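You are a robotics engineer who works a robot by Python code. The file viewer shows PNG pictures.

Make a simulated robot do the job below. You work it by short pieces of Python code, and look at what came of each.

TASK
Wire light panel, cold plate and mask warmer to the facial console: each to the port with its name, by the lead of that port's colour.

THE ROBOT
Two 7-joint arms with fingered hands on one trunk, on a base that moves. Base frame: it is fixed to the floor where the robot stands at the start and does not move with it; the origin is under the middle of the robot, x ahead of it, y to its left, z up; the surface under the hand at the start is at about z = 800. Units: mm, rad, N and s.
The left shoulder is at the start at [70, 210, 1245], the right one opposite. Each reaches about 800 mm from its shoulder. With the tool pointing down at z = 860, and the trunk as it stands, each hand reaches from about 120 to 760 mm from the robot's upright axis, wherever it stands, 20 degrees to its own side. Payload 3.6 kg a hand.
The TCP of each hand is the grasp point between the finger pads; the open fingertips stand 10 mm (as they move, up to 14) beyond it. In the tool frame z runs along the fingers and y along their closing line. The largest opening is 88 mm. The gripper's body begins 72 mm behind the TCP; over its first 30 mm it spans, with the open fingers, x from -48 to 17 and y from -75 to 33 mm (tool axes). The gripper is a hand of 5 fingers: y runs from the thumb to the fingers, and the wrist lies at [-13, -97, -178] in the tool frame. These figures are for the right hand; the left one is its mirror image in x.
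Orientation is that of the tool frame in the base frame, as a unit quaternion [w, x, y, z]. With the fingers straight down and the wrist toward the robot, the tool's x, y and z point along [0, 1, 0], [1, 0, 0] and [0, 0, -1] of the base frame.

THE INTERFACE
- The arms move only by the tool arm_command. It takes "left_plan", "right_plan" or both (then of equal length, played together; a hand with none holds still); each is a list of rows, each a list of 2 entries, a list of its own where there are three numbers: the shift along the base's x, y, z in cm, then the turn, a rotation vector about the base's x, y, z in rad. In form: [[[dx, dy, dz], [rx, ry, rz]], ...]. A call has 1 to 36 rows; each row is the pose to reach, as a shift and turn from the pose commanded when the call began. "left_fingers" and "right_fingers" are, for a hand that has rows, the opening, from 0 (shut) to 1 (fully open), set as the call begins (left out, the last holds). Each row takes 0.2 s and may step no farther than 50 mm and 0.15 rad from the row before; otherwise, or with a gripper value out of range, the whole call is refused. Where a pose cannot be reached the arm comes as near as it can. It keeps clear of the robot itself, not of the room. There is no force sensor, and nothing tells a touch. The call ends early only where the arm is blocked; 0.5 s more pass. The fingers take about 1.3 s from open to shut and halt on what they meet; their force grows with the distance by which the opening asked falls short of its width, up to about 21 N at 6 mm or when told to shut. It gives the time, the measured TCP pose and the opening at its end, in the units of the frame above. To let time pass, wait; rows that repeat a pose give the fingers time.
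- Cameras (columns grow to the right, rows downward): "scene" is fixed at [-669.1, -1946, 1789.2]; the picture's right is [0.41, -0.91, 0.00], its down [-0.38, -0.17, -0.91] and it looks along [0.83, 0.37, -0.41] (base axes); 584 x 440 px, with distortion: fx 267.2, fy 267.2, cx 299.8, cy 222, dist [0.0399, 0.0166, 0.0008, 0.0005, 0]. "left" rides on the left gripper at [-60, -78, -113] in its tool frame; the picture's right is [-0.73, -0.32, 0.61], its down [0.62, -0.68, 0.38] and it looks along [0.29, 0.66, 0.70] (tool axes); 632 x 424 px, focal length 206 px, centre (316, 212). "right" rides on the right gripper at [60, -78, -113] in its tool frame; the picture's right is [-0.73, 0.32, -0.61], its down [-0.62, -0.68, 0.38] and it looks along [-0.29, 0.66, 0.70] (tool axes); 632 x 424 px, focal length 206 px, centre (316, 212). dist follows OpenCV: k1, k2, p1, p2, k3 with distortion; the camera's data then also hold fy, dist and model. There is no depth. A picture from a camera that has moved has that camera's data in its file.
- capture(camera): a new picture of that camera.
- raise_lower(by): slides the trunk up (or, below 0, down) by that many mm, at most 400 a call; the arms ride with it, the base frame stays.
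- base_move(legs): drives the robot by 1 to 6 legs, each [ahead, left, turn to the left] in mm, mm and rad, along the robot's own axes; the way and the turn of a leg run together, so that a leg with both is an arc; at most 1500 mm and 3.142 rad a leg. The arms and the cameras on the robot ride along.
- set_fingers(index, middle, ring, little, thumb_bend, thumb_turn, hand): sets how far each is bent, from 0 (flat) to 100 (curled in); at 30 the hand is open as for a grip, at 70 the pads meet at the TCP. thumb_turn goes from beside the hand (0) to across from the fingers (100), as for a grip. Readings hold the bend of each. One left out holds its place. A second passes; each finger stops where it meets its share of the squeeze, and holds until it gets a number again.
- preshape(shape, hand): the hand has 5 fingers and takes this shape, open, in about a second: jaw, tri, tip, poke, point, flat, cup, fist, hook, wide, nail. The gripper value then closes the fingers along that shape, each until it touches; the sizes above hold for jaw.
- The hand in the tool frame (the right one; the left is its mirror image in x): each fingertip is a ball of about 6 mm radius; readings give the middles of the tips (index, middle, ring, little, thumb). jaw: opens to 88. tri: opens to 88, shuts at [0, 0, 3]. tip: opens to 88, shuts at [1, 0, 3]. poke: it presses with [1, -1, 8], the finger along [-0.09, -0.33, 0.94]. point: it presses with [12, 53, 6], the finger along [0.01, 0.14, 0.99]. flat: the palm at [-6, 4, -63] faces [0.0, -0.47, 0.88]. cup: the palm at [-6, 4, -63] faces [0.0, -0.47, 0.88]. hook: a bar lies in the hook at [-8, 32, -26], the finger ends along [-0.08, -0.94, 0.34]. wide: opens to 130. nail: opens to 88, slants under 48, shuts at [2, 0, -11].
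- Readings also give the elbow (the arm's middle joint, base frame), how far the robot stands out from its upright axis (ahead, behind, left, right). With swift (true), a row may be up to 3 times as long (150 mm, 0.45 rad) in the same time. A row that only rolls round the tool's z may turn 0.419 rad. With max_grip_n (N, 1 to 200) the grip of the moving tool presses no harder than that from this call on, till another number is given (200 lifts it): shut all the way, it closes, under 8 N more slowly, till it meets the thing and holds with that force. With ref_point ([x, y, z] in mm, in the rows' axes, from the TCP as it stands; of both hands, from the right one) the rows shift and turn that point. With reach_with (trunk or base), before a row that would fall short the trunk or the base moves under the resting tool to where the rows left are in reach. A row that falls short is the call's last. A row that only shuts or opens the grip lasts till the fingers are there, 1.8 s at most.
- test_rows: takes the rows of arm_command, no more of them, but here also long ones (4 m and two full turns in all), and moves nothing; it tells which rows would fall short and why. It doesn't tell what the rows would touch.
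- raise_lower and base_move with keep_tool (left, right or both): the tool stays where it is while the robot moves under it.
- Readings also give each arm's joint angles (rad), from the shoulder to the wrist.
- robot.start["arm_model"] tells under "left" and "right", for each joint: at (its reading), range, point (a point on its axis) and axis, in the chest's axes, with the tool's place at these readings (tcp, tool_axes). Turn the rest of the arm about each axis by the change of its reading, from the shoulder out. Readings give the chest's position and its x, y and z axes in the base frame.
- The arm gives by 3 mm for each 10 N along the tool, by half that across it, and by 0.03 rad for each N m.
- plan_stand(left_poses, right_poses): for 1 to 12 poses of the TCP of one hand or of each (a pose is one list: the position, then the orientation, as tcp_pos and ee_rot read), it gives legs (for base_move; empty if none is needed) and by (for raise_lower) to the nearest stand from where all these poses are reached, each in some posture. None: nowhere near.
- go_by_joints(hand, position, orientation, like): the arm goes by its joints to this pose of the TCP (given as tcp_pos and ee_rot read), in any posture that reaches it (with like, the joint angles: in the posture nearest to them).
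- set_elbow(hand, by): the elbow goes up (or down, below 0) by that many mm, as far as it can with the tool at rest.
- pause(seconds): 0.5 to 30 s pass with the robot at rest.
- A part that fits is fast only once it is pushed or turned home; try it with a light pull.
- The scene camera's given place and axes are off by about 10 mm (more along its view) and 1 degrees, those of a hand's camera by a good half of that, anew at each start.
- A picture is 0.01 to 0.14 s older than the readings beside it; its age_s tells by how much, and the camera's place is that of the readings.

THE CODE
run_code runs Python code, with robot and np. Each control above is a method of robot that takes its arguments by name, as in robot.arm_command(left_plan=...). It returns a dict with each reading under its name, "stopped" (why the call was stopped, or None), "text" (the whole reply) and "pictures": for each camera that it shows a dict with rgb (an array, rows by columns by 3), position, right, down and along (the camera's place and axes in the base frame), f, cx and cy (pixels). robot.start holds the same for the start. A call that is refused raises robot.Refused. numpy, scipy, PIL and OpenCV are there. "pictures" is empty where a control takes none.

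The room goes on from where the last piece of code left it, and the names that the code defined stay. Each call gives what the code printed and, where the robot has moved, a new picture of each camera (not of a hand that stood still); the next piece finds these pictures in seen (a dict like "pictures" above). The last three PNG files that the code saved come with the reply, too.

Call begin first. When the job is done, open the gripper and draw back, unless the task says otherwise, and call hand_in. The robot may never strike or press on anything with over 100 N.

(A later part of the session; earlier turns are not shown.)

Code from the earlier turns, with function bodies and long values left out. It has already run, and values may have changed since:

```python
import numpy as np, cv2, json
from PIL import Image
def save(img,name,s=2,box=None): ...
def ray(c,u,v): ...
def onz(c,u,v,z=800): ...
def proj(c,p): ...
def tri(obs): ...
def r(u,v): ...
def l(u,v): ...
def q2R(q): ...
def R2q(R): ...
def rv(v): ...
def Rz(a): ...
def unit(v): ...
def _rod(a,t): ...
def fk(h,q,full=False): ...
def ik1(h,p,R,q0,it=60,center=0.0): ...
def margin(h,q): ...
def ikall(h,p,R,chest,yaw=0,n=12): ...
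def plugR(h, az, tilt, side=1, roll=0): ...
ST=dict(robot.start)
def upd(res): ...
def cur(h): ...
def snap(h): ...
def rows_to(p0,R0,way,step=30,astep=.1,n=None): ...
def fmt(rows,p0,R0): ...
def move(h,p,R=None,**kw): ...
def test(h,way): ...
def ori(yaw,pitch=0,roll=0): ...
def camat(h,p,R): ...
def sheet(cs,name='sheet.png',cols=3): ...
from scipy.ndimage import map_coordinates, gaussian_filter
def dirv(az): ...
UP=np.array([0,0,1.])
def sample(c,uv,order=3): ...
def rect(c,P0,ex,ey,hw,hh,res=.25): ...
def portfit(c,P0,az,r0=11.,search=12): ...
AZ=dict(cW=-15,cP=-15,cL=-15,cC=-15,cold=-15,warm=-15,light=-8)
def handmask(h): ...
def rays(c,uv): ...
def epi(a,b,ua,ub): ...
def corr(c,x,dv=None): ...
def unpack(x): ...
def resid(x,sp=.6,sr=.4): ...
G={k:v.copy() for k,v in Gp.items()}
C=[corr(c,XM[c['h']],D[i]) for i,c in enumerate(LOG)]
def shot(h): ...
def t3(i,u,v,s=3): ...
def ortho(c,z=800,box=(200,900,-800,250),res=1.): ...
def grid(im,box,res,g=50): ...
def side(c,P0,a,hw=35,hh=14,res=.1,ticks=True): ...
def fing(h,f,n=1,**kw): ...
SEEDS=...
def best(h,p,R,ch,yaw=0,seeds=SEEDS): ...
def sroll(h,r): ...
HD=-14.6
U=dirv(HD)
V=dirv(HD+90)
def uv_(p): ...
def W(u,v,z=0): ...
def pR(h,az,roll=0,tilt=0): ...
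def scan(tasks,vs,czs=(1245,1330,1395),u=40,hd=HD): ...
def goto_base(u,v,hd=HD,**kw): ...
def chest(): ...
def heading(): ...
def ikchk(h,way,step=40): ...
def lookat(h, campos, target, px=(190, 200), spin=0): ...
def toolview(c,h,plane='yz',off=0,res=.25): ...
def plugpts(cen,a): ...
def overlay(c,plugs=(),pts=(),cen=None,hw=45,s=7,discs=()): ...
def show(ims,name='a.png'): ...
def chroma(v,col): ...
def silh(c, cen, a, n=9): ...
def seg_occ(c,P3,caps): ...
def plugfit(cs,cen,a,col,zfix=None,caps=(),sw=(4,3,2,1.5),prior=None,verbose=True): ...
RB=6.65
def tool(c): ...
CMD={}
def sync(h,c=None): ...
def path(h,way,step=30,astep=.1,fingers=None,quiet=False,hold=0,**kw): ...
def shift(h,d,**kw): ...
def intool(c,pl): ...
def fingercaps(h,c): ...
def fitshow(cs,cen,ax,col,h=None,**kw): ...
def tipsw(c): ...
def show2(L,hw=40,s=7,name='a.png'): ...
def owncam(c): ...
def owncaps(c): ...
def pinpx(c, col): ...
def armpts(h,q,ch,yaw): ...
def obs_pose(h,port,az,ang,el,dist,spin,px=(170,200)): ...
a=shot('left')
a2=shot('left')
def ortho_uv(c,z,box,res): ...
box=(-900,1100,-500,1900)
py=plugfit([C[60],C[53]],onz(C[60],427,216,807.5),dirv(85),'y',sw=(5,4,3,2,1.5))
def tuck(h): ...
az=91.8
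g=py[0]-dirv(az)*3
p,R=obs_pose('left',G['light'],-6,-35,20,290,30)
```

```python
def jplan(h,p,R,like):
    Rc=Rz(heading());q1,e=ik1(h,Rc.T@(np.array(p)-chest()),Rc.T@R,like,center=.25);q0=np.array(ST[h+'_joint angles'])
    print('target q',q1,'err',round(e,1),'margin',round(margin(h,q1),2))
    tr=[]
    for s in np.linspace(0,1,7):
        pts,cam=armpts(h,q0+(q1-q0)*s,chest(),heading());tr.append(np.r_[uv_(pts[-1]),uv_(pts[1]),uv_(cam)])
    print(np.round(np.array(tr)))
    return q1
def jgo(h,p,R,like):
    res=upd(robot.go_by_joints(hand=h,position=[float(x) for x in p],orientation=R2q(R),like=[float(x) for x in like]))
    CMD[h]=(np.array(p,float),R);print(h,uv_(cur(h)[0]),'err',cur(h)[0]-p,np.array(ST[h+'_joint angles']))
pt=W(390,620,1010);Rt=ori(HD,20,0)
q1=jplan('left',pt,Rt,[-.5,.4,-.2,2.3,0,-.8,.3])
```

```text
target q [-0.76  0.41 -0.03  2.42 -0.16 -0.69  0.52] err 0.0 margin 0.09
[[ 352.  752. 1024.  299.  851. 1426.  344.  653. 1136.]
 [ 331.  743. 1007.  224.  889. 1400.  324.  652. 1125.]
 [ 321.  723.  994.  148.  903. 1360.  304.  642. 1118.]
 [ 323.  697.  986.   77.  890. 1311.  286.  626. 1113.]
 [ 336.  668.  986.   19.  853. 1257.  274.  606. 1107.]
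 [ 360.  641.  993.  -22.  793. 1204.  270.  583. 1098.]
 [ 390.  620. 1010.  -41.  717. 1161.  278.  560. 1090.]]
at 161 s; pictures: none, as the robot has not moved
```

```python
jgo('left',pt,Rt,q1)
p,R=lookat('left',W(400,340,930),W(545,165,825),px=(175,200),spin=35)
print(uv_(p),uv_(p+R@[13,-97,-178]),ikchk('left',[(p,R)]))
move('left',p,R,step=40,astep=.14,hold=1)
a=shot('right');b=shot('left');sync('right',a)
py=fitshow([a,b],*py,'y','right');print(uv_(py[0]))
f=portfit(b,G['light'],-6);print(f['P']-G['light'],f['r'],f['rms'])
show2([(a,b,py)])
```

```text
left [ 389.06  619.68 1009.9 ] err [-0.99 -0.07 -0.1 ] [-0.76  0.4  -0.01  2.42 -0.14 -0.68  0.51]
[542.39 305.61 898.46] [399.42 432.03 968.01] (np.float64(0.0), np.float64(0.41), array([ 0.07,  0.01, -0.61,  1.23, -0.56,  0.11,  0.57]))
left at [601.2 158.  897.4] err [-0.71 -1.02 -1.06] ang 0.19 w 14.1 q [ 0.08  0.04 -0.66  1.24 -0.25  0.09  0.3 ]
plug [500.07  49.88 808.89] az 98.5 el 16.2 n 24 rms 0.16 bias 0.02
in tool (array([ 2.51, -2.11, 44.67]), array([ 0.95, -0.12, -0.29]))
[471.35 174.32 808.89]
[-0.23 -2.16 -2.8 ] 12.024030074618162 0.16355718873123487
at 168 s; pictures: scene, left, a.png
```

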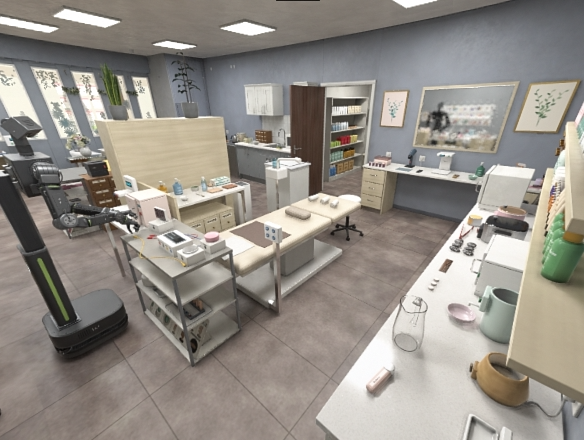

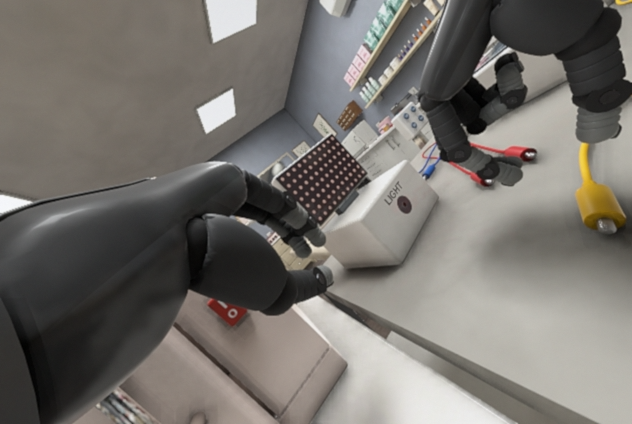

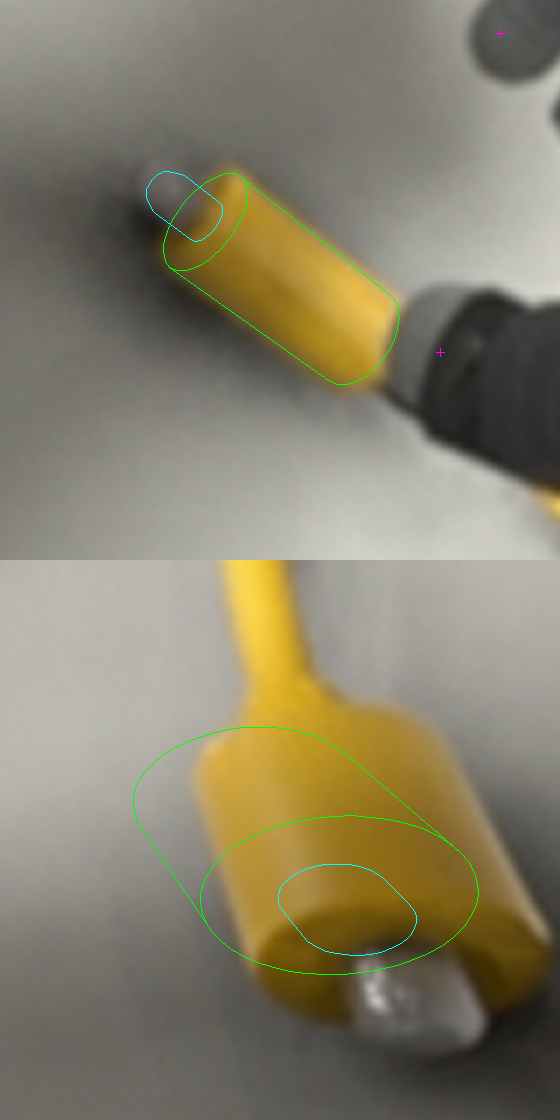

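```python
def coarse(c,cen,a,col,rad=22):
    ring=plugpts(cen,a);uv=proj(c,np.vstack([ring(-15,RB),ring(15,RB)]))
    m=np.zeros((424+200,632+200),np.uint8);cv2.fillConvexPoly(m,np.round((cv2.convexHull(uv.astype(np.float32))[:,0]+100)*16).astype(np.int32),1,shift=4)
    k=m.astype(np.float32)*1.7-cv2.dilate(m,np.ones((7,7),np.uint8))*.7
    ch=np.pad(np.clip(chroma(c['rgb'].astype(np.float32),col)/35,0,1),100)
    ys,xs=np.nonzero(k);y0,y1,x0,x1=ys.min(),ys.max()+1,xs.min(),xs.max()+1
    r_=cv2.matchTemplate(ch[y0-rad:y1+rad,x0-rad:x1+rad].astype(np.float32),k[y0:y1,x0:x1].astype(np.float32),cv2.TM_CCORR)
    j,i=np.unravel_index(r_.argmax(),r_.shape);return proj(c,cen)+[i-rad,j-rad]
def nudge(c,P0,uv):
    # shift camera c sideways so that P0 shows at pixel uv
    o,d=ray(c,*uv);e=(P0-o)-d*((P0-o)@d);c=dict(c);c['position']=o+e;return c
def plugfit(cs,cen,a,col,zfix=None,flat=False,caps=(),sw=(3,2,1.5,1.5),verbose=True,camfree=0,sax=.3):
    cen=np.array(cen,float);a=unit(a);cs=[dict(c) for c in cs];nc=len(cs);acc=np.zeros((nc,3))
    if flat:a=unit([a[0],a[1],0])
    if zfix is not None:cen[2]=zfix
    for w in sw:
        e1=unit(np.cross(UP,a));e2=np.cross(a,e1);A=[];B=[]
        for ci,c in enumerate(cs):
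            P3,uv,N=silh(c,cen,a);ss=np.arange(-w-1.5,w+1.51,.1)
            v=chroma(sample(c,uv[:,None]+N[:,None]*ss[None,:,None]),col)
            g=-gaussian_filter(np.gradient(v,axis=1),(0,4),mode='nearest');k=g[:,15:-15].argmax(1)+15
            idx=np.arange(len(k));vin=v[idx,k-14];vout=v[idx,np.minimum(k+14,len(ss)-1)]
            ok=(vin-vout>12)&(vout<.55*vin)&(k>15)&(k<len(ss)-16)&~seg_occ(c,P3,caps)&(uv[:,0]>2)&(uv[:,0]<629)&(uv[:,1]>2)&(uv[:,1]<421)
            for i in idx[ok]:
                r_=P3[i]-cen;g3=np.array([N[i]@(proj(c,P3[i]+dd*.01)-uv[i])/.01 for dd in np.eye(3)])
                jc=np.zeros((nc,3));jc[ci]=-g3
                A.append(np.r_[[g3@dd for dd in (a,e1,e2,np.cross(e2,r_),np.cross(-e1,r_))],1.,jc.ravel()]);B.append(ss[k[i]])
        A=np.array(A);B=np.array(B)
        pr=np.r_[20,20,1e-4 if zfix is not None else 20,sax,1e-5 if flat else sax,.2,[1e-4]*3,[camfree or 1e-4]*(3*nc-3)]
        x0=np.r_[np.zeros(6),acc.ravel()];wt=np.ones(len(B))
        for it in range(8):
            x=np.linalg.lstsq(np.vstack([A*wt[:,None]/.25,np.diag(1/pr)]),np.r_[B*wt/.25,-x0/pr],rcond=None)[0]
            wt=1/np.sqrt(1+((A@x-B)/.35)**2)
        cen=cen+x[0]*a+x[1]*e1+x[2]*e2;a=unit(a+x[3]*e1+x[4]*e2);dc=x[6:].reshape(-1,3);acc+=dc
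        for c,dd in zip(cs,dc): c['position']=c['position']+dd
    if verbose: print('plug',cen,'az %.1f el %.1f'%(np.degrees(np.arctan2(a[1],a[0])),np.degrees(np.arcsin(a[2]))),'n',len(B),'rms %.2f bias %.2f'%(np.sqrt(np.mean((A@x-B)**2)),x[5]),acc[1:].ravel() if camfree else '')
    plugfit.cs=cs
    return cen,a
def lying(c,cen,az,col,z=807.6,h=None):
    cen=np.array(cen,float);cen[2]=z
    cen=onz(c,*coarse(c,cen,dirv(az),col),z)
    return plugfit([c],cen,dirv(az),col,zfix=z,flat=True,caps=fingercaps(h,c) if h else (),sw=(4,3,2,1.5,1.5))
p1=lying(a,[502.4,51,807],91.8,'y',h='right');p2=lying(b,[502.4,51,807],91.8,'y')
print(intool(a,p1))
cen=tri([(a,*proj(a,p1[0])),(b,*proj(b,p2[0]))]);print(cen)
show([overlay(a,[p1]),overlay(b,[p2])])
```

```text
plug [500.75  49.18 807.6 ] az 90.4 el 0.0 n 22 rms 0.35 bias 0.05 
plug [497.2   51.69 807.6 ] az 90.0 el 0.0 n 24 rms 0.47 bias 0.26 
(array([ 1.8 , -1.45, 45.97]), array([ 1.  ,  0.02, -0.01]))
(array([498.85,  49.95, 807.56]), [array([-1.7,  1.3]), array([-4.9, -0.6])])
at 168 s; pictures: a.png
```

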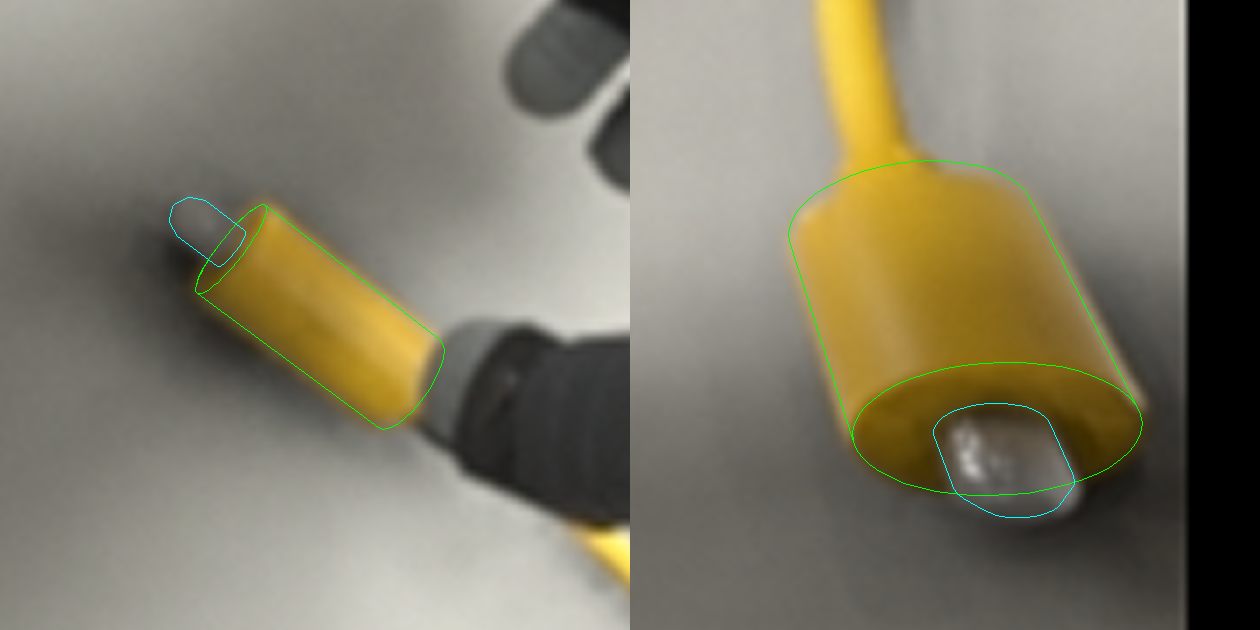

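```python
def sx(h): return 1 if h=='right' else -1
def own(c,col,cen=None,ax=None,z=None,**kw):
    # plug pose in the tool frame from the hand's own picture; z: its tool z if known
    h=c['h'];o=owncam(c);s=sx(h)
    cen=np.array([3*s,-1,1.5]) if cen is None else np.array(cen,float);ax=np.array([s,0,0.]) if ax is None else ax
    if z is not None: cen[2]=z
    r_=plugfit([o],cen,ax,col,zfix=z,caps=owncaps(c),verbose=False,sw=(4,3,2,1.5,1.5),**kw)
    print('  own',r_[0],'yaw %.1f pitch %.1f'%(np.degrees(np.arcsin(r_[1][1])),-np.degrees(np.arcsin(r_[1][2]))),'w',ST[h+'_width'])
    return r_
def descend(h,pl,col,xo=3.,zc=808.6):
    az=np.degrees(np.arctan2(pl[1][1],pl[1][0]))
    g=pl[0]-dirv(az)*xo;g[2]=zc+14
    move(h,g,pR(h,az),step=15,hold=1,quiet=True)
    a=shot(h);pl=lying(a,pl[0],az,col,h=h);t,ax=intool(a,pl);print('  hover',t,ax)
    az=np.degrees(np.arctan2(pl[1][1],pl[1][0]));R=CMD[h][1];dz=tool(a)[0][2]-CMD[h][0][2]
    e=R@np.array([t[0]-xo*sx(h),t[1]+.5,0]);g=CMD[h][0]+e;g[2]=zc-dz*.5
    move(h,g+[0,0,9],pR(h,az),quiet=True);move(h,g,step=5,hold=1)
    a=shot(h);r_=own(a,col,z=1.5,flat=True);return a,r_
a,r1=descend('right',p1,'y')
b=shot('left')
show([overlay(owncam(a),[r1]),overlay(b,[p2])])
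```

```text
plug [502.2   48.85 807.6 ] az 89.7 el 0.0 n 20 rms 0.20 bias 0.24 
  hover [ 1.95  1.29 16.3 ] [1.   0.01 0.  ]
right at [501.3  45.6 810.5] err [-1.27  0.46  2.55] ang 0.52 w 23.1 q [-0.15  0.36 -0.28  1.54  0.31 -0.65  0.01]
  own [ 3.56 -2.83  1.5 ] yaw 0.5 pitch 0.0 w 23.1
at 171 s; pictures: scene, right, a.png
```

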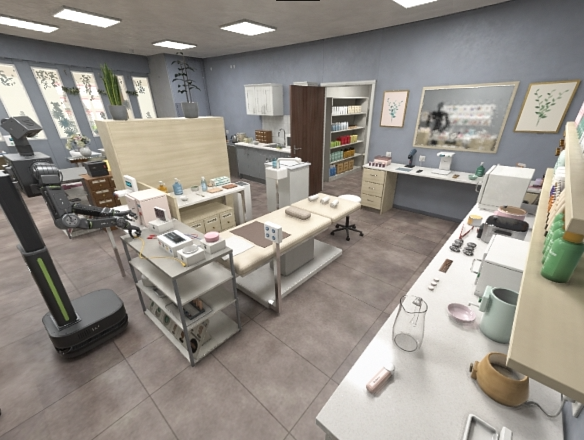

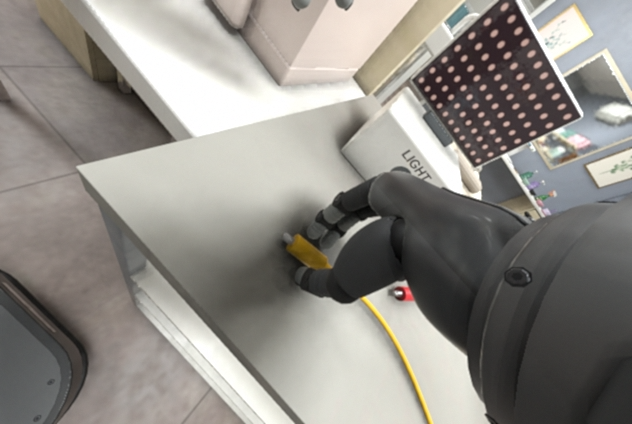

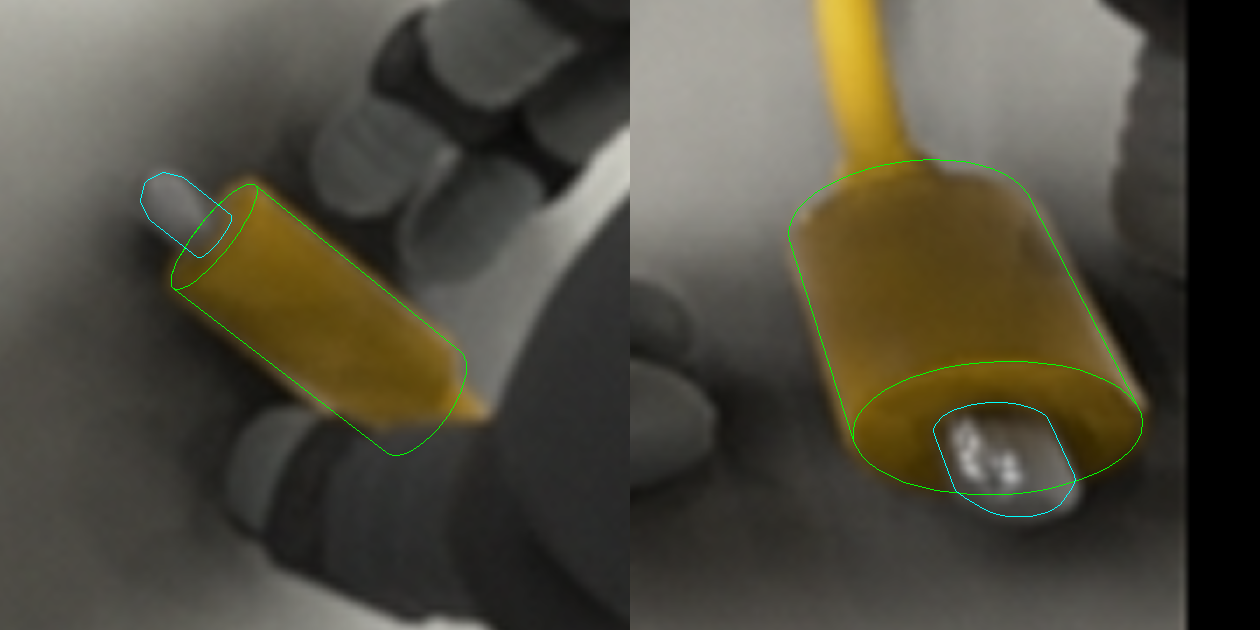

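```python
R=CMD['right'][1];shift('right',R@[0,-1.4,0],hold=1,quiet=True)
fing('right',0,n=2,max_grip_n=10)
a0=shot('right');b0=shot('left');print(np.array(ST['right_fingertips'])[[0,1,4]].ravel());r0=own(a0,'y',z=1.5)
shift('right',[0,0,33],step=8,hold=1)
a1=shot('right');b1=shot('left');print(np.array(ST['right_fingertips'])[[0,1,4]].ravel());r1=own(a1,'y',z=1.5)
def toW(c,r_): p,R=tool(c);return p+R@r_[0],R@r_[1]
Image.fromarray(np.vstack([np.hstack([overlay(owncam(a0),[r0],s=6),overlay(owncam(a1),[r1],s=6)]),np.hstack([overlay(b0,[],cen=toW(a0,r0)[0],hw=54,s=5),overlay(b1,[],cen=toW(a1,r1)[0],hw=54,s=5)])])).save('a.png')
```

```text
[  6.5   8.4   3.   -7.4   9.6   3.1  -0.6 -13.2   1.5]
  own [ 4.18 -2.1   1.46] yaw -7.9 pitch 8.7 w 10.5
right at [502.2  45.5 841.9] err [1.03 0.35 0.95] ang 0.56 w 10.7 q [-0.18  0.39 -0.26  1.68  0.31 -0.76  0.04]
[  6.5   8.4   3.   -7.4   9.6   3.1   0.5 -11.3   2.2]
  own [ 3.52 -1.81  1.49] yaw -5.3 pitch 4.4 w 10.7
at 175 s; pictures: scene, right, a.png
```

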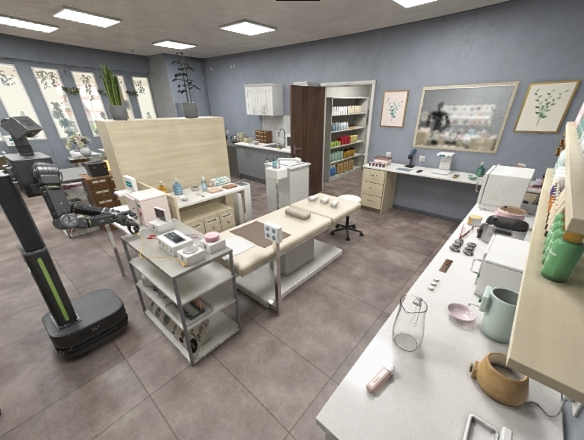

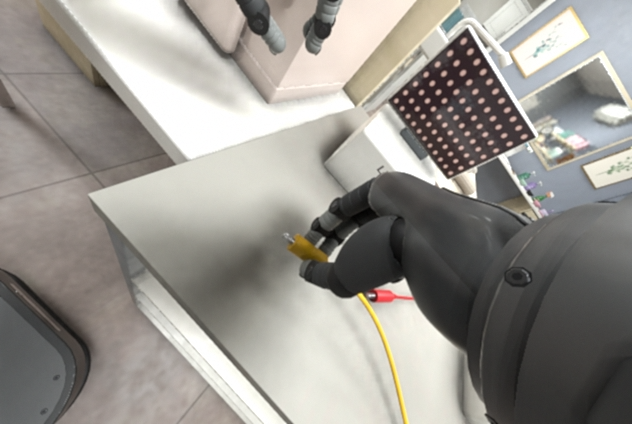

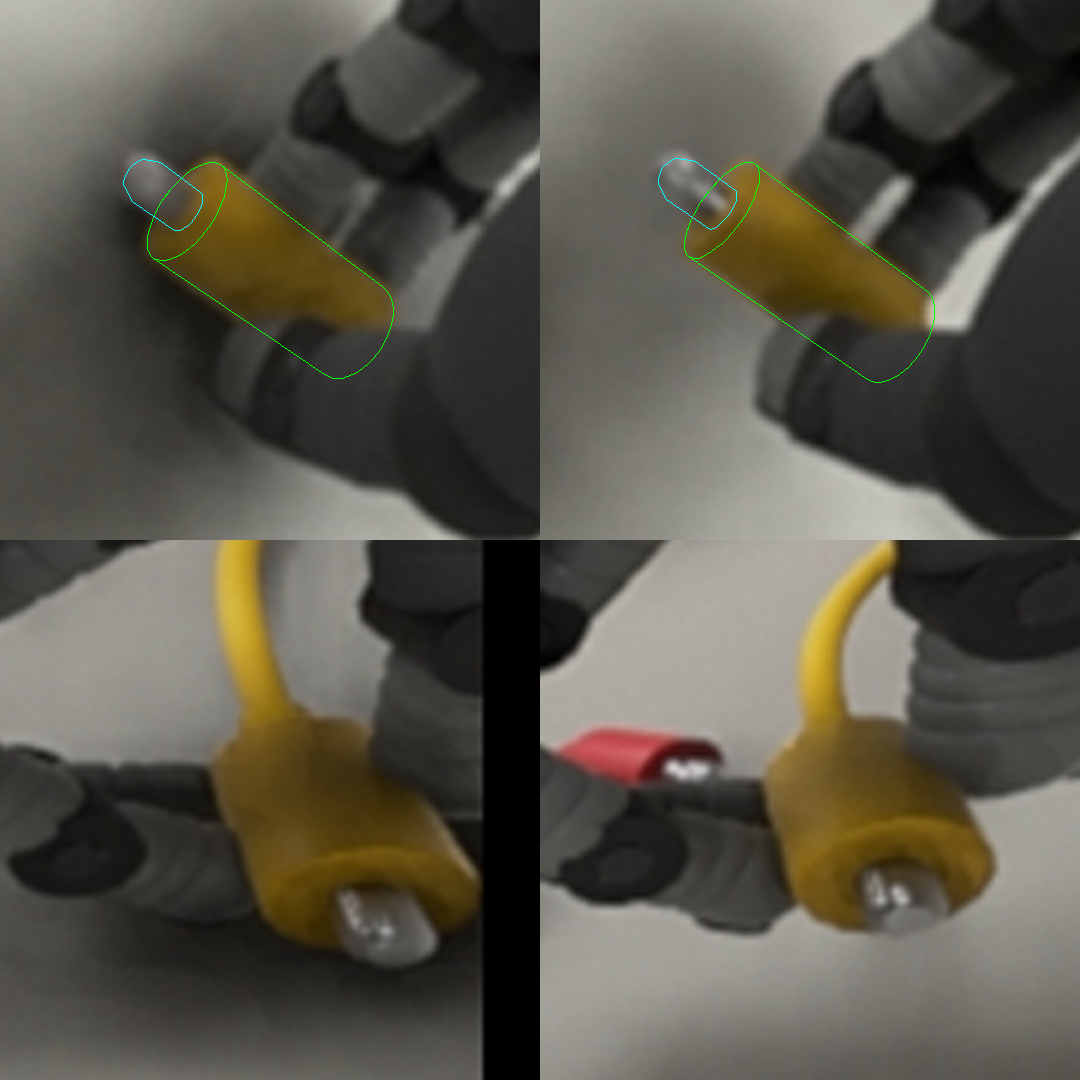

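```python
d=dirv(-6);PL=G['light']
way=[(W(500,165,842),pR('right',45,5)),(PL-d*53,pR('right',-6,12))]
print(ikchk('right',way))
path('right',way,step=20,astep=.11,hold=1)
a=shot('right');b=shot('left');r1=own(a,'y',z=1.5)
f=portfit(b,PL,-6);print(f['P']-PL,f['r'],f['rms'])
show([overlay(owncam(a),[r1],s=7),overlay(b,[toW(a,r1)],cen=PL-d*25,discs=[(PL,-6)],hw=45,s=7)])
```

```text
(np.float64(0.0), np.float64(0.08), array([ 0.33, -0.18,  0.19,  1.11, -0.67, -1.33,  1.42]))
right at [581.    6.5 842.4] err [0.27 0.76 1.41] ang 0.49 w 9.7 q [ 0.31 -0.06 -0.03  1.14 -0.48 -1.42  1.53]
  own [ 3.51 -1.95  1.5 ] yaw -1.9 pitch -0.6 w 9.7
[-0.15 -1.46 -0.22] 11.969026763084514 0.1692615999339808
at 179 s; pictures: scene, right, a.png
```

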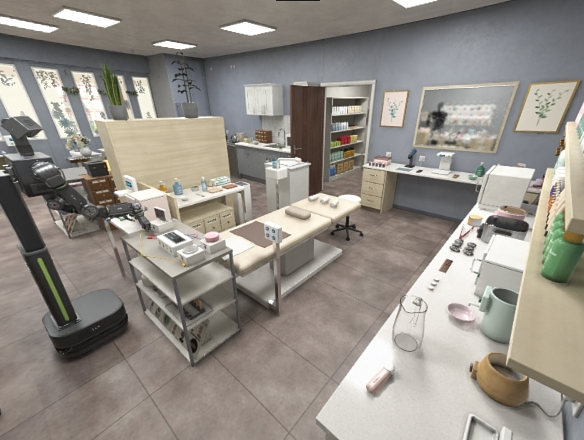

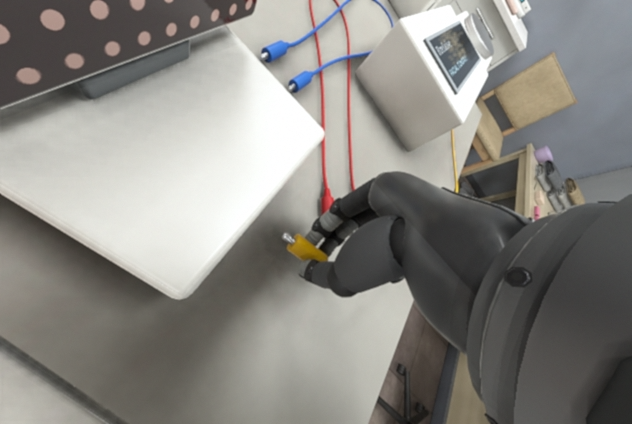

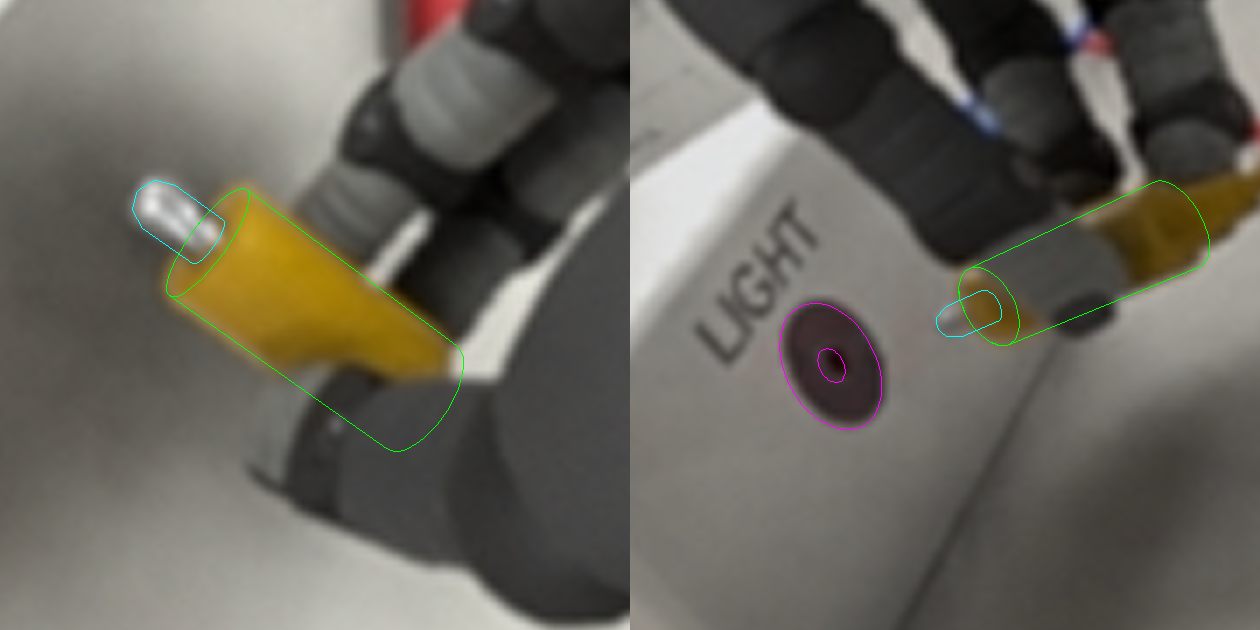

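```python
upd(robot.set_elbow(hand='right',by=70));print(np.array(ST['right_joint angles']),cur('right')[0]-CMD['right'][0])
a=shot('right');b=shot('left');r1=own(a,'y',z=1.5);pw=toW(a,r1)
def face_frame(az): d=dirv(az);return d,np.cross(UP,d)
def topview(c,P0,az,z,hw=80,hh=45,res=.15,marks=()):
    d,l_=face_frame(az);P0=np.array([P0[0],P0[1],z])
    im=rect(c,P0,-l_,-d,hw,hh,res).copy()
    for x in range(-hw,hw+1,10):
        u=int((x+hw)/res);cv2.putText(im,str(-x),(u-10,12),0,.35,(255,0,255),1)
        for y in range(-hh//10*10,hh+1,10): cv2.drawMarker(im,(u,int((y+hh)/res)),(255,0,255),cv2.MARKER_CROSS,5 if y else 11,1)
    return im
Image.fromarray(topview(a,PL,-6,874)).save('b.png')
d,l_=face_frame(-6);tip=pw[0]+pw[1]*24.5
print('tip rel port (along,left,up)',(tip-PL)@d,(tip-PL)@l_,(tip-PL)[2],'axis',pw[1]@l_,pw[1][2])
f=portfit(b,PL,-6);bb=nudge(b,PL,f['uv'])
show([overlay(owncam(a),[r1],s=7),overlay(bb,[pw],cen=PL-d*25,discs=[(PL,-6)],hw=35,s=9)])
```

```text
[ 0.31 -0.06 -0.03  1.14 -0.48 -1.42  1.53] [0.47 0.66 1.51]
  own [ 3.5  -1.93  1.5 ] yaw 0.4 pitch -4.1 w 9.7
tip rel port (along,left,up) -24.376572544982697 2.828148251002332 -1.3451405143886177 axis 0.013638271504998979 -0.07330806778309093
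at 179 s; pictures: scene, b.png, a.png
```

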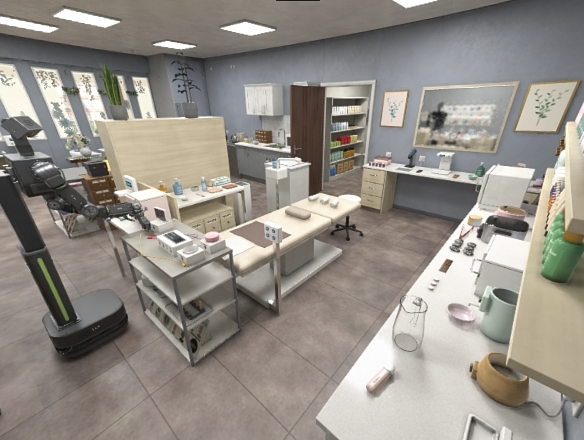

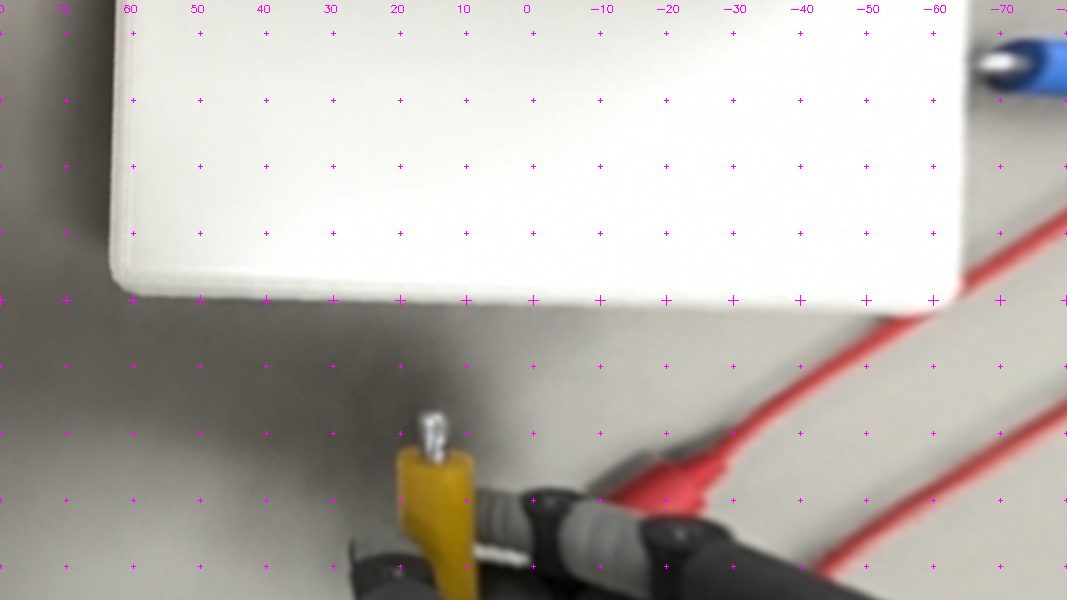

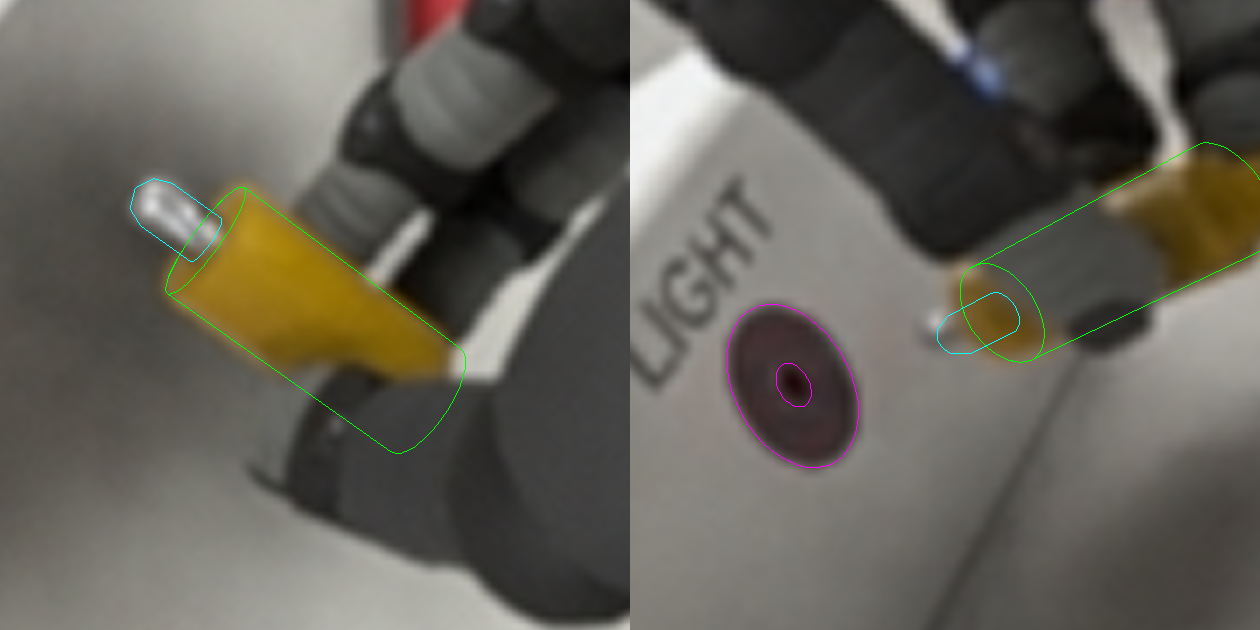

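```python
def ovpx(c,cen,hw,s,x,y):
    uv0=proj(c,cen);return (int(uv0[0])-hw+x/s,int(uv0[1])-hw+y/s)
ua=ovpx(owncam(a),r1[0],45,7,152,203);ub=ovpx(bb,PL-d*25,35,9,937-630,329)
T,res_=tri([(a,*ua),(bb,*ub)]);print('pin ball centre rel',(T-PL)@d,(T-PL)@l_,(T-PL)[2],res_)
pj=plugfit([a,bb],*pw,'y',caps=fingercaps('right',a),sw=(3,2,1.5));tip=pj[0]+pj[1]*24.5
print('tip',(tip-PL)@d,(tip-PL)@l_,(tip-PL)[2],intool(a,pj))
show([overlay(a,[pj],s=7),overlay(bb,[pj],cen=PL-d*25,discs=[(PL,-6)],hw=35,s=9)])
```

```text
pin ball centre rel -26.279181878474198 3.7089134131638257 1.1623308093948026 [array([-0.2,  0. ]), array([ 0.1, -0.1])]
plug [585.41   7.69 841.73] az -4.6 el -2.0 n 26 rms 0.42 bias 0.03 
tip -24.08002622407701 3.0219627986807835 -0.12077403766124917 (array([ 3.75, -1.93,  1.21]), array([ 1.  , -0.01,  0.04]))
at 179 s; pictures: a.png
```

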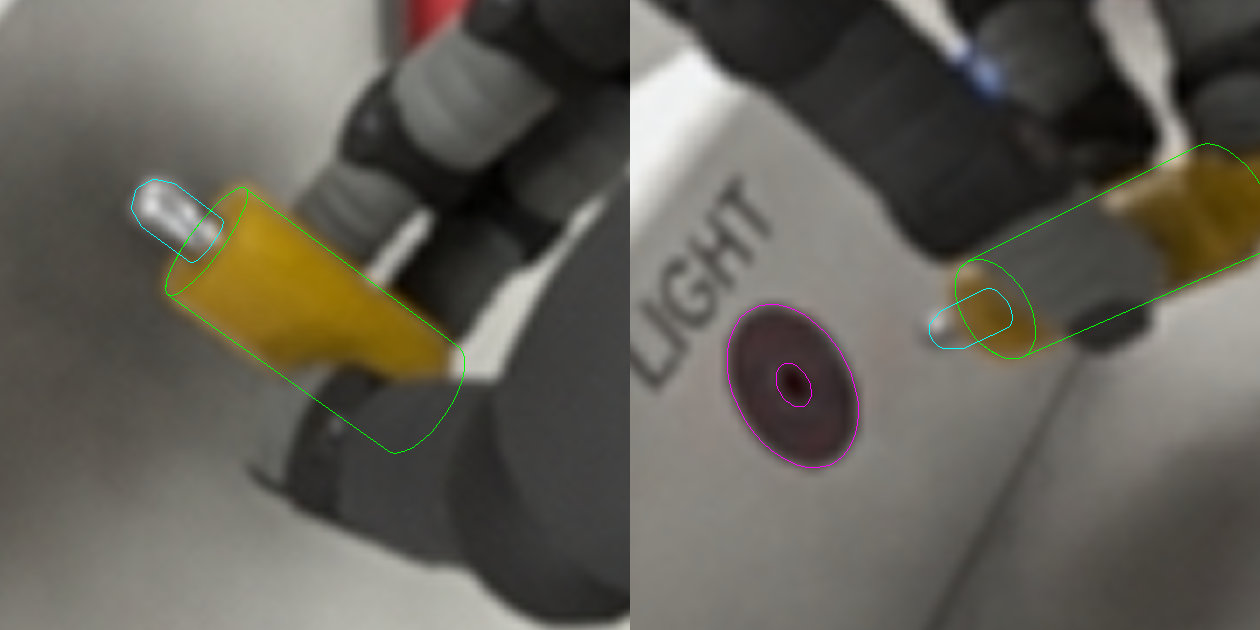

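```python
AZ['light']=-7.2
def adjust(h,az,along=0,left=0,up=0,dyaw=0,dpitch=0,step=8,hold=1,**kw):
    d,l_=face_frame(az);p,R=CMD[h];piv=p+R@[28*sx(h),-1.5,1.5]
    Q=rv(UP*np.radians(dyaw)-l_*np.radians(dpitch))
    return move(h,piv+Q@(p-piv)+d*along+l_*left+UP*up,Q@R,step=step,hold=hold,**kw)
def portview(b,P0,az,hw=30,hh=22,res=.08):
    d,l_=face_frame(az);im=rect(b,P0,-l_,-UP,hw,hh,res).copy()
    cv2.circle(im,(int(hw/res),int(hh/res)),int(3.2/res),(255,0,255),1);cv2.circle(im,(int(hw/res),int(hh/res)),int(12/res),(255,0,255),1)
    for x in range(-hw,hw+1,5): cv2.drawMarker(im,(int((x+hw)/res),int(hh/res)),(0,255,255),cv2.MARKER_CROSS,5,1)
    v=b['position']-P0;print('  sight: per mm gap the tip shows right %.2f, down %.2f'%((v@l_)/-(v@d),v[2]/-(v@d)))
    return im
adjust('right',-7.2,along=20,left=-3.1,up=-.5,dyaw=-2.3)
a=shot('right');b=shot('left');r1=own(a,'y',z=1.3);pw=toW(a,r1)
f=portfit(b,PL,-7.2);print(f['P']-PL,f['r'],f['rms']);bb=nudge(b,PL,f['uv'])
d,l_=face_frame(-7.2);tip=pw[0]+pw[1]*24.5;print('tip',(tip-PL)@d,(tip-PL)@l_,(tip-PL)[2])
Image.fromarray(topview(a,PL,-7.2,874)).save('b.png')
show([portview(bb,PL,-7.2)])
```

```text
right at [599.8   1.3 842.8] err [-0.46  0.02  2.31] ang 0.38 w 9.7 q [ 0.4  -0.03 -0.09  1.01 -0.44 -1.41  1.62]
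  own [ 4.02 -2.11  1.22] yaw -8.4 pitch 8.5 w 9.7
[-0.14 -1.11 -0.16] 11.811258619510816 1.00378803382985
tip -5.99905794395865 1.3183352155376786 6.3111863255358
  sight: per mm gap the tip shows right 1.09, down 0.50
at 180 s; pictures: scene, right, b.png, a.png
```

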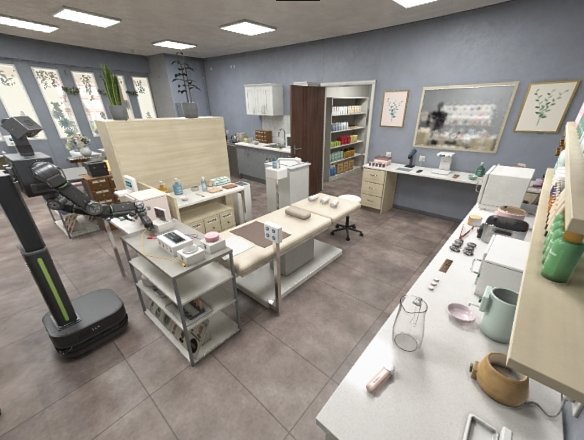

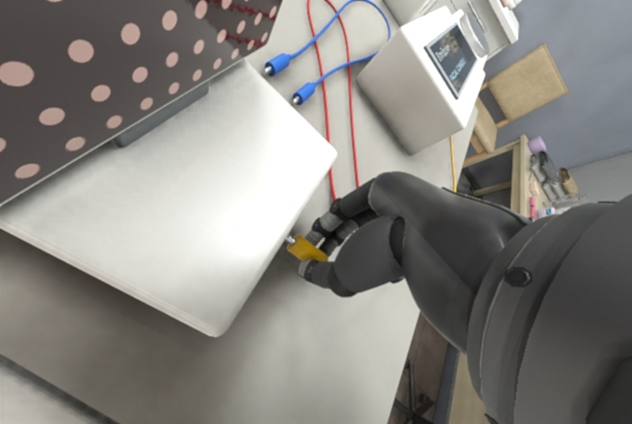

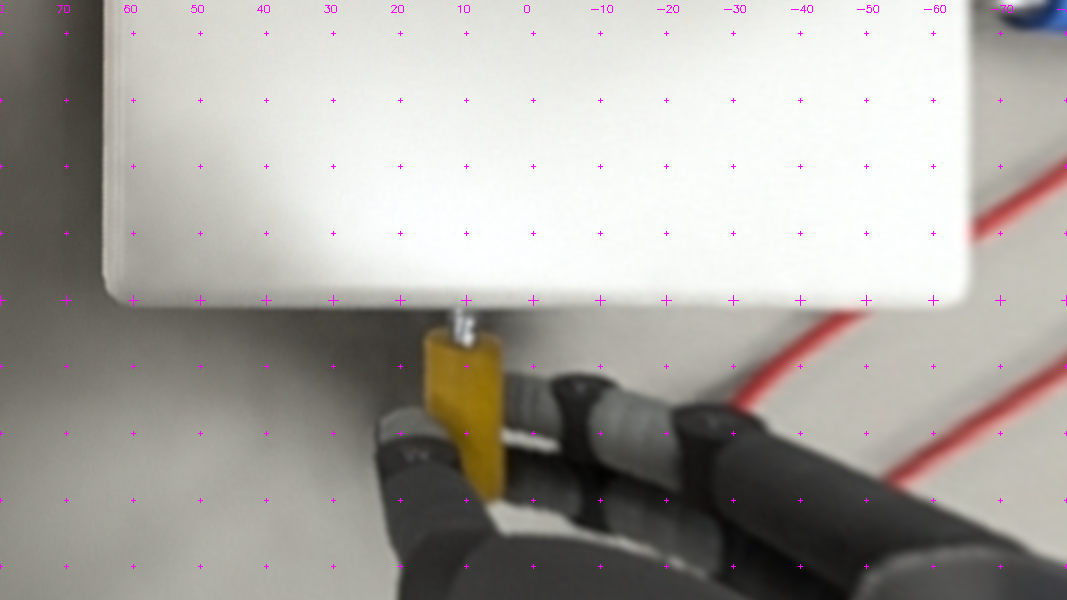

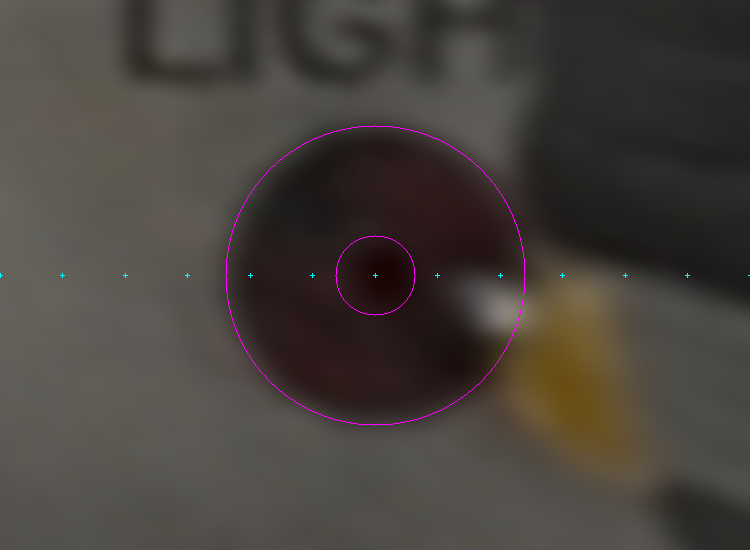

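```python
def toWc(c,r_):
    # tool-frame pose -> world through this very picture's camera pose
    o=owncam(c);A=np.stack([c['right'],c['down'],c['along']],1)@np.stack([o['right'],o['down'],o['along']],1).T
    return c['position']+A@(r_[0]-o['position']),A@r_[1]
def toTc(c,pl):
    o=owncam(c);A=np.stack([c['right'],c['down'],c['along']],1)@np.stack([o['right'],o['down'],o['along']],1).T
    return o['position']+A.T@(pl[0]-c['position']),A.T@pl[1]
rh=toTc(C[-4],pj);print(rh)
pw=toWc(a,rh);tip=pw[0]+pw[1]*24.5;print('tip',(tip-PL)@d,(tip-PL)@l_,(tip-PL)[2],'cam',(a['position']-PL)@d,(a['position']-PL)@l_,a['position'][2])
def bright(im,g=1.8): return np.clip(im.astype(float)*g,0,255).astype(np.uint8)
def both(a,b,pw,P0,az,g=1.8,s=14,hw=22):
    b=dict(b);b['rgb']=bright(b['rgb'],g);ce=P0-dirv(az)*14
    show([overlay(a,[pw],s=9,hw=(2*hw*s)//18)[:2*hw*s],overlay(b,[pw],cen=ce,discs=[(P0,az)],hw=hw,s=s)[:(2*hw*s)//18*18],overlay(b,[],cen=ce,hw=hw,s=s)[:(2*hw*s)//18*18]])
both(a,bb,pw,PL,-7.2)
```

```text
(array([ 3.62, -2.12,  1.25]), array([ 1.  , -0.01,  0.04]))
tip -6.145077899297774 -1.0574025379668663 1.5604710094507936 cam 27.038135245949874 49.66590865758335 977.9468431148636
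at 180 s; pictures: a.png
```

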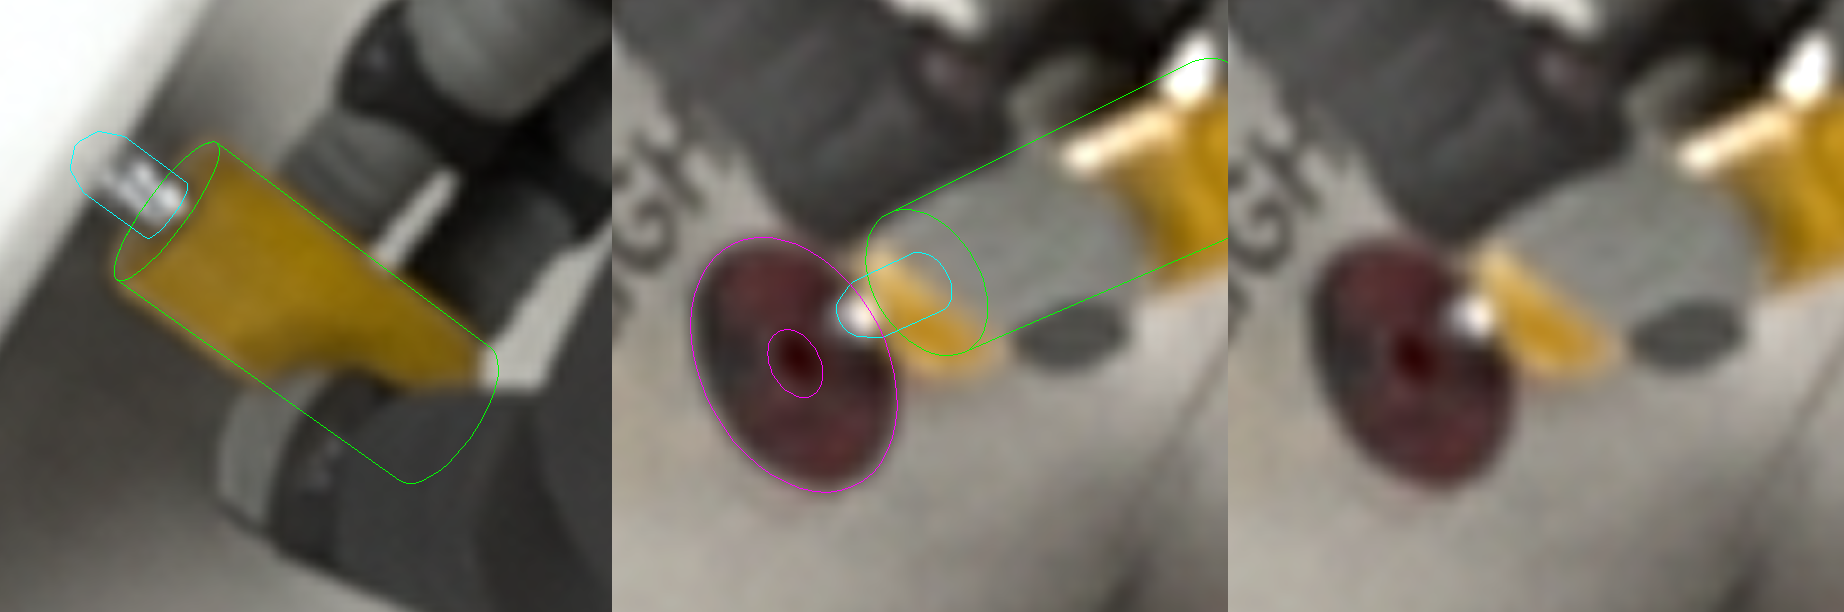

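```python
def look(h,o,P0,az,col,fix=None):
    a=shot(h);b=shot(o);d,l_=face_frame(az)
    if fix is None:
        f=portfit(b,P0,az,search=5);bb=nudge(b,P0,f['uv']) if f else b
    else: bb=dict(fix,rgb=b['rgb'])
    pw=toWc(a,rh);tip=pw[0]+pw[1]*24.5;print('tip (along,left,up)',np.array([(tip-P0)@d,(tip-P0)@l_,(tip-P0)[2]]),'w',ST[h+'_width'])
    both(a,bb,pw,P0,az);return a,bb
adjust('right',-7.2,along=8,step=3)
a,b_=look('right','left',PL,-7.2,'y',fix=bb)
```

```text
right at [608.2   0.2 842. ] err [ 0.01 -0.08  1.51] ang 0.22 w 9.6 q [ 0.43 -0.03 -0.09  0.96 -0.44 -1.4   1.63]
tip (along,left,up) [ 3.05  0.52 -0.36] w 9.6
at 181 s; pictures: scene, right, a.png
```

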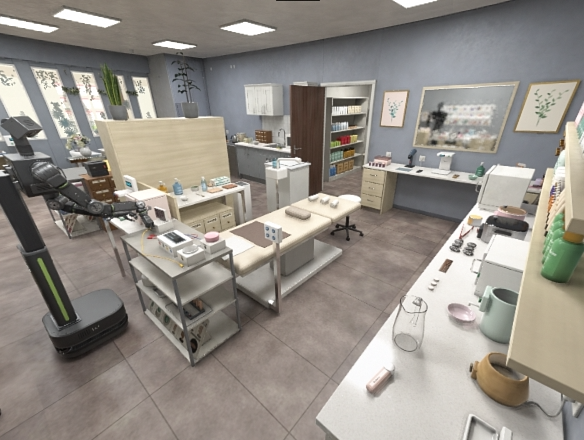

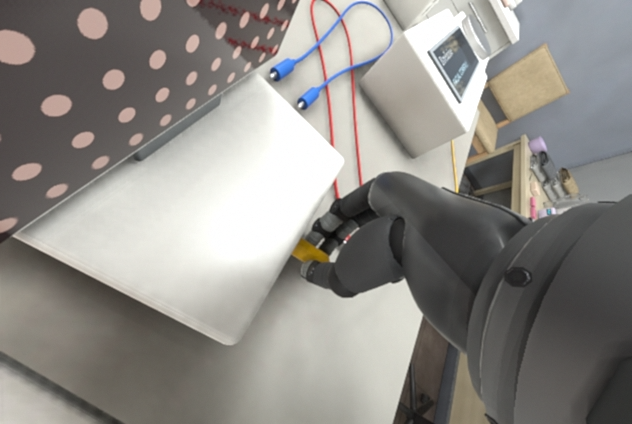

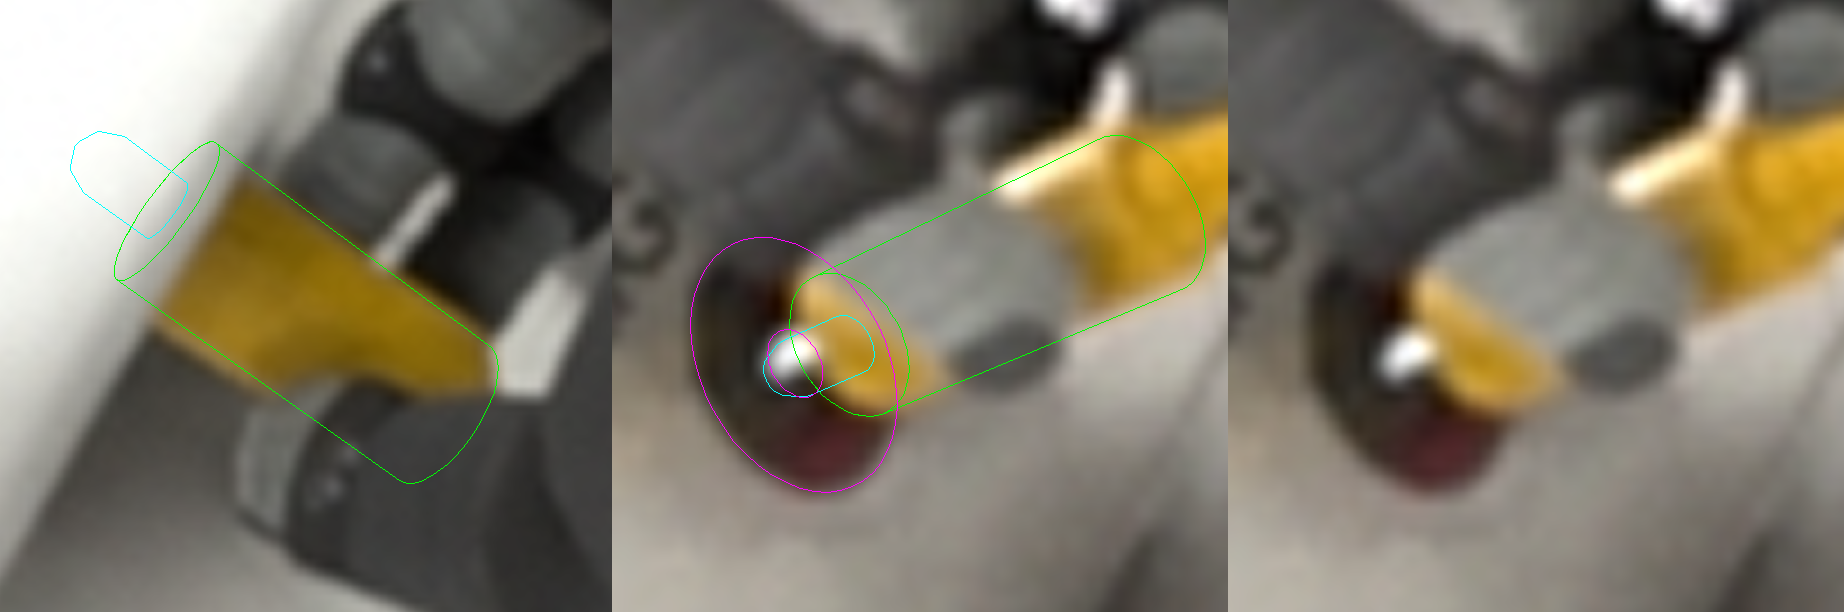

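```python
adjust('right',-7.2,along=7.5,step=2)
a,b_=look('right','left',PL,-7.2,'y',fix=bb)
Image.fromarray(topview(a,PL,-7.2,874)).save('b.png')
```

```text
right at [612.2   1.4 843.1] err [-3.44  2.06  2.61] ang 0.2 w 9.7 q [ 0.47 -0.02 -0.12  0.9  -0.41 -1.38  1.66]
tip (along,left,up) [ 6.88 -0.43 -0.82] w 9.7
at 183 s; pictures: scene, right, a.png, b.png
```

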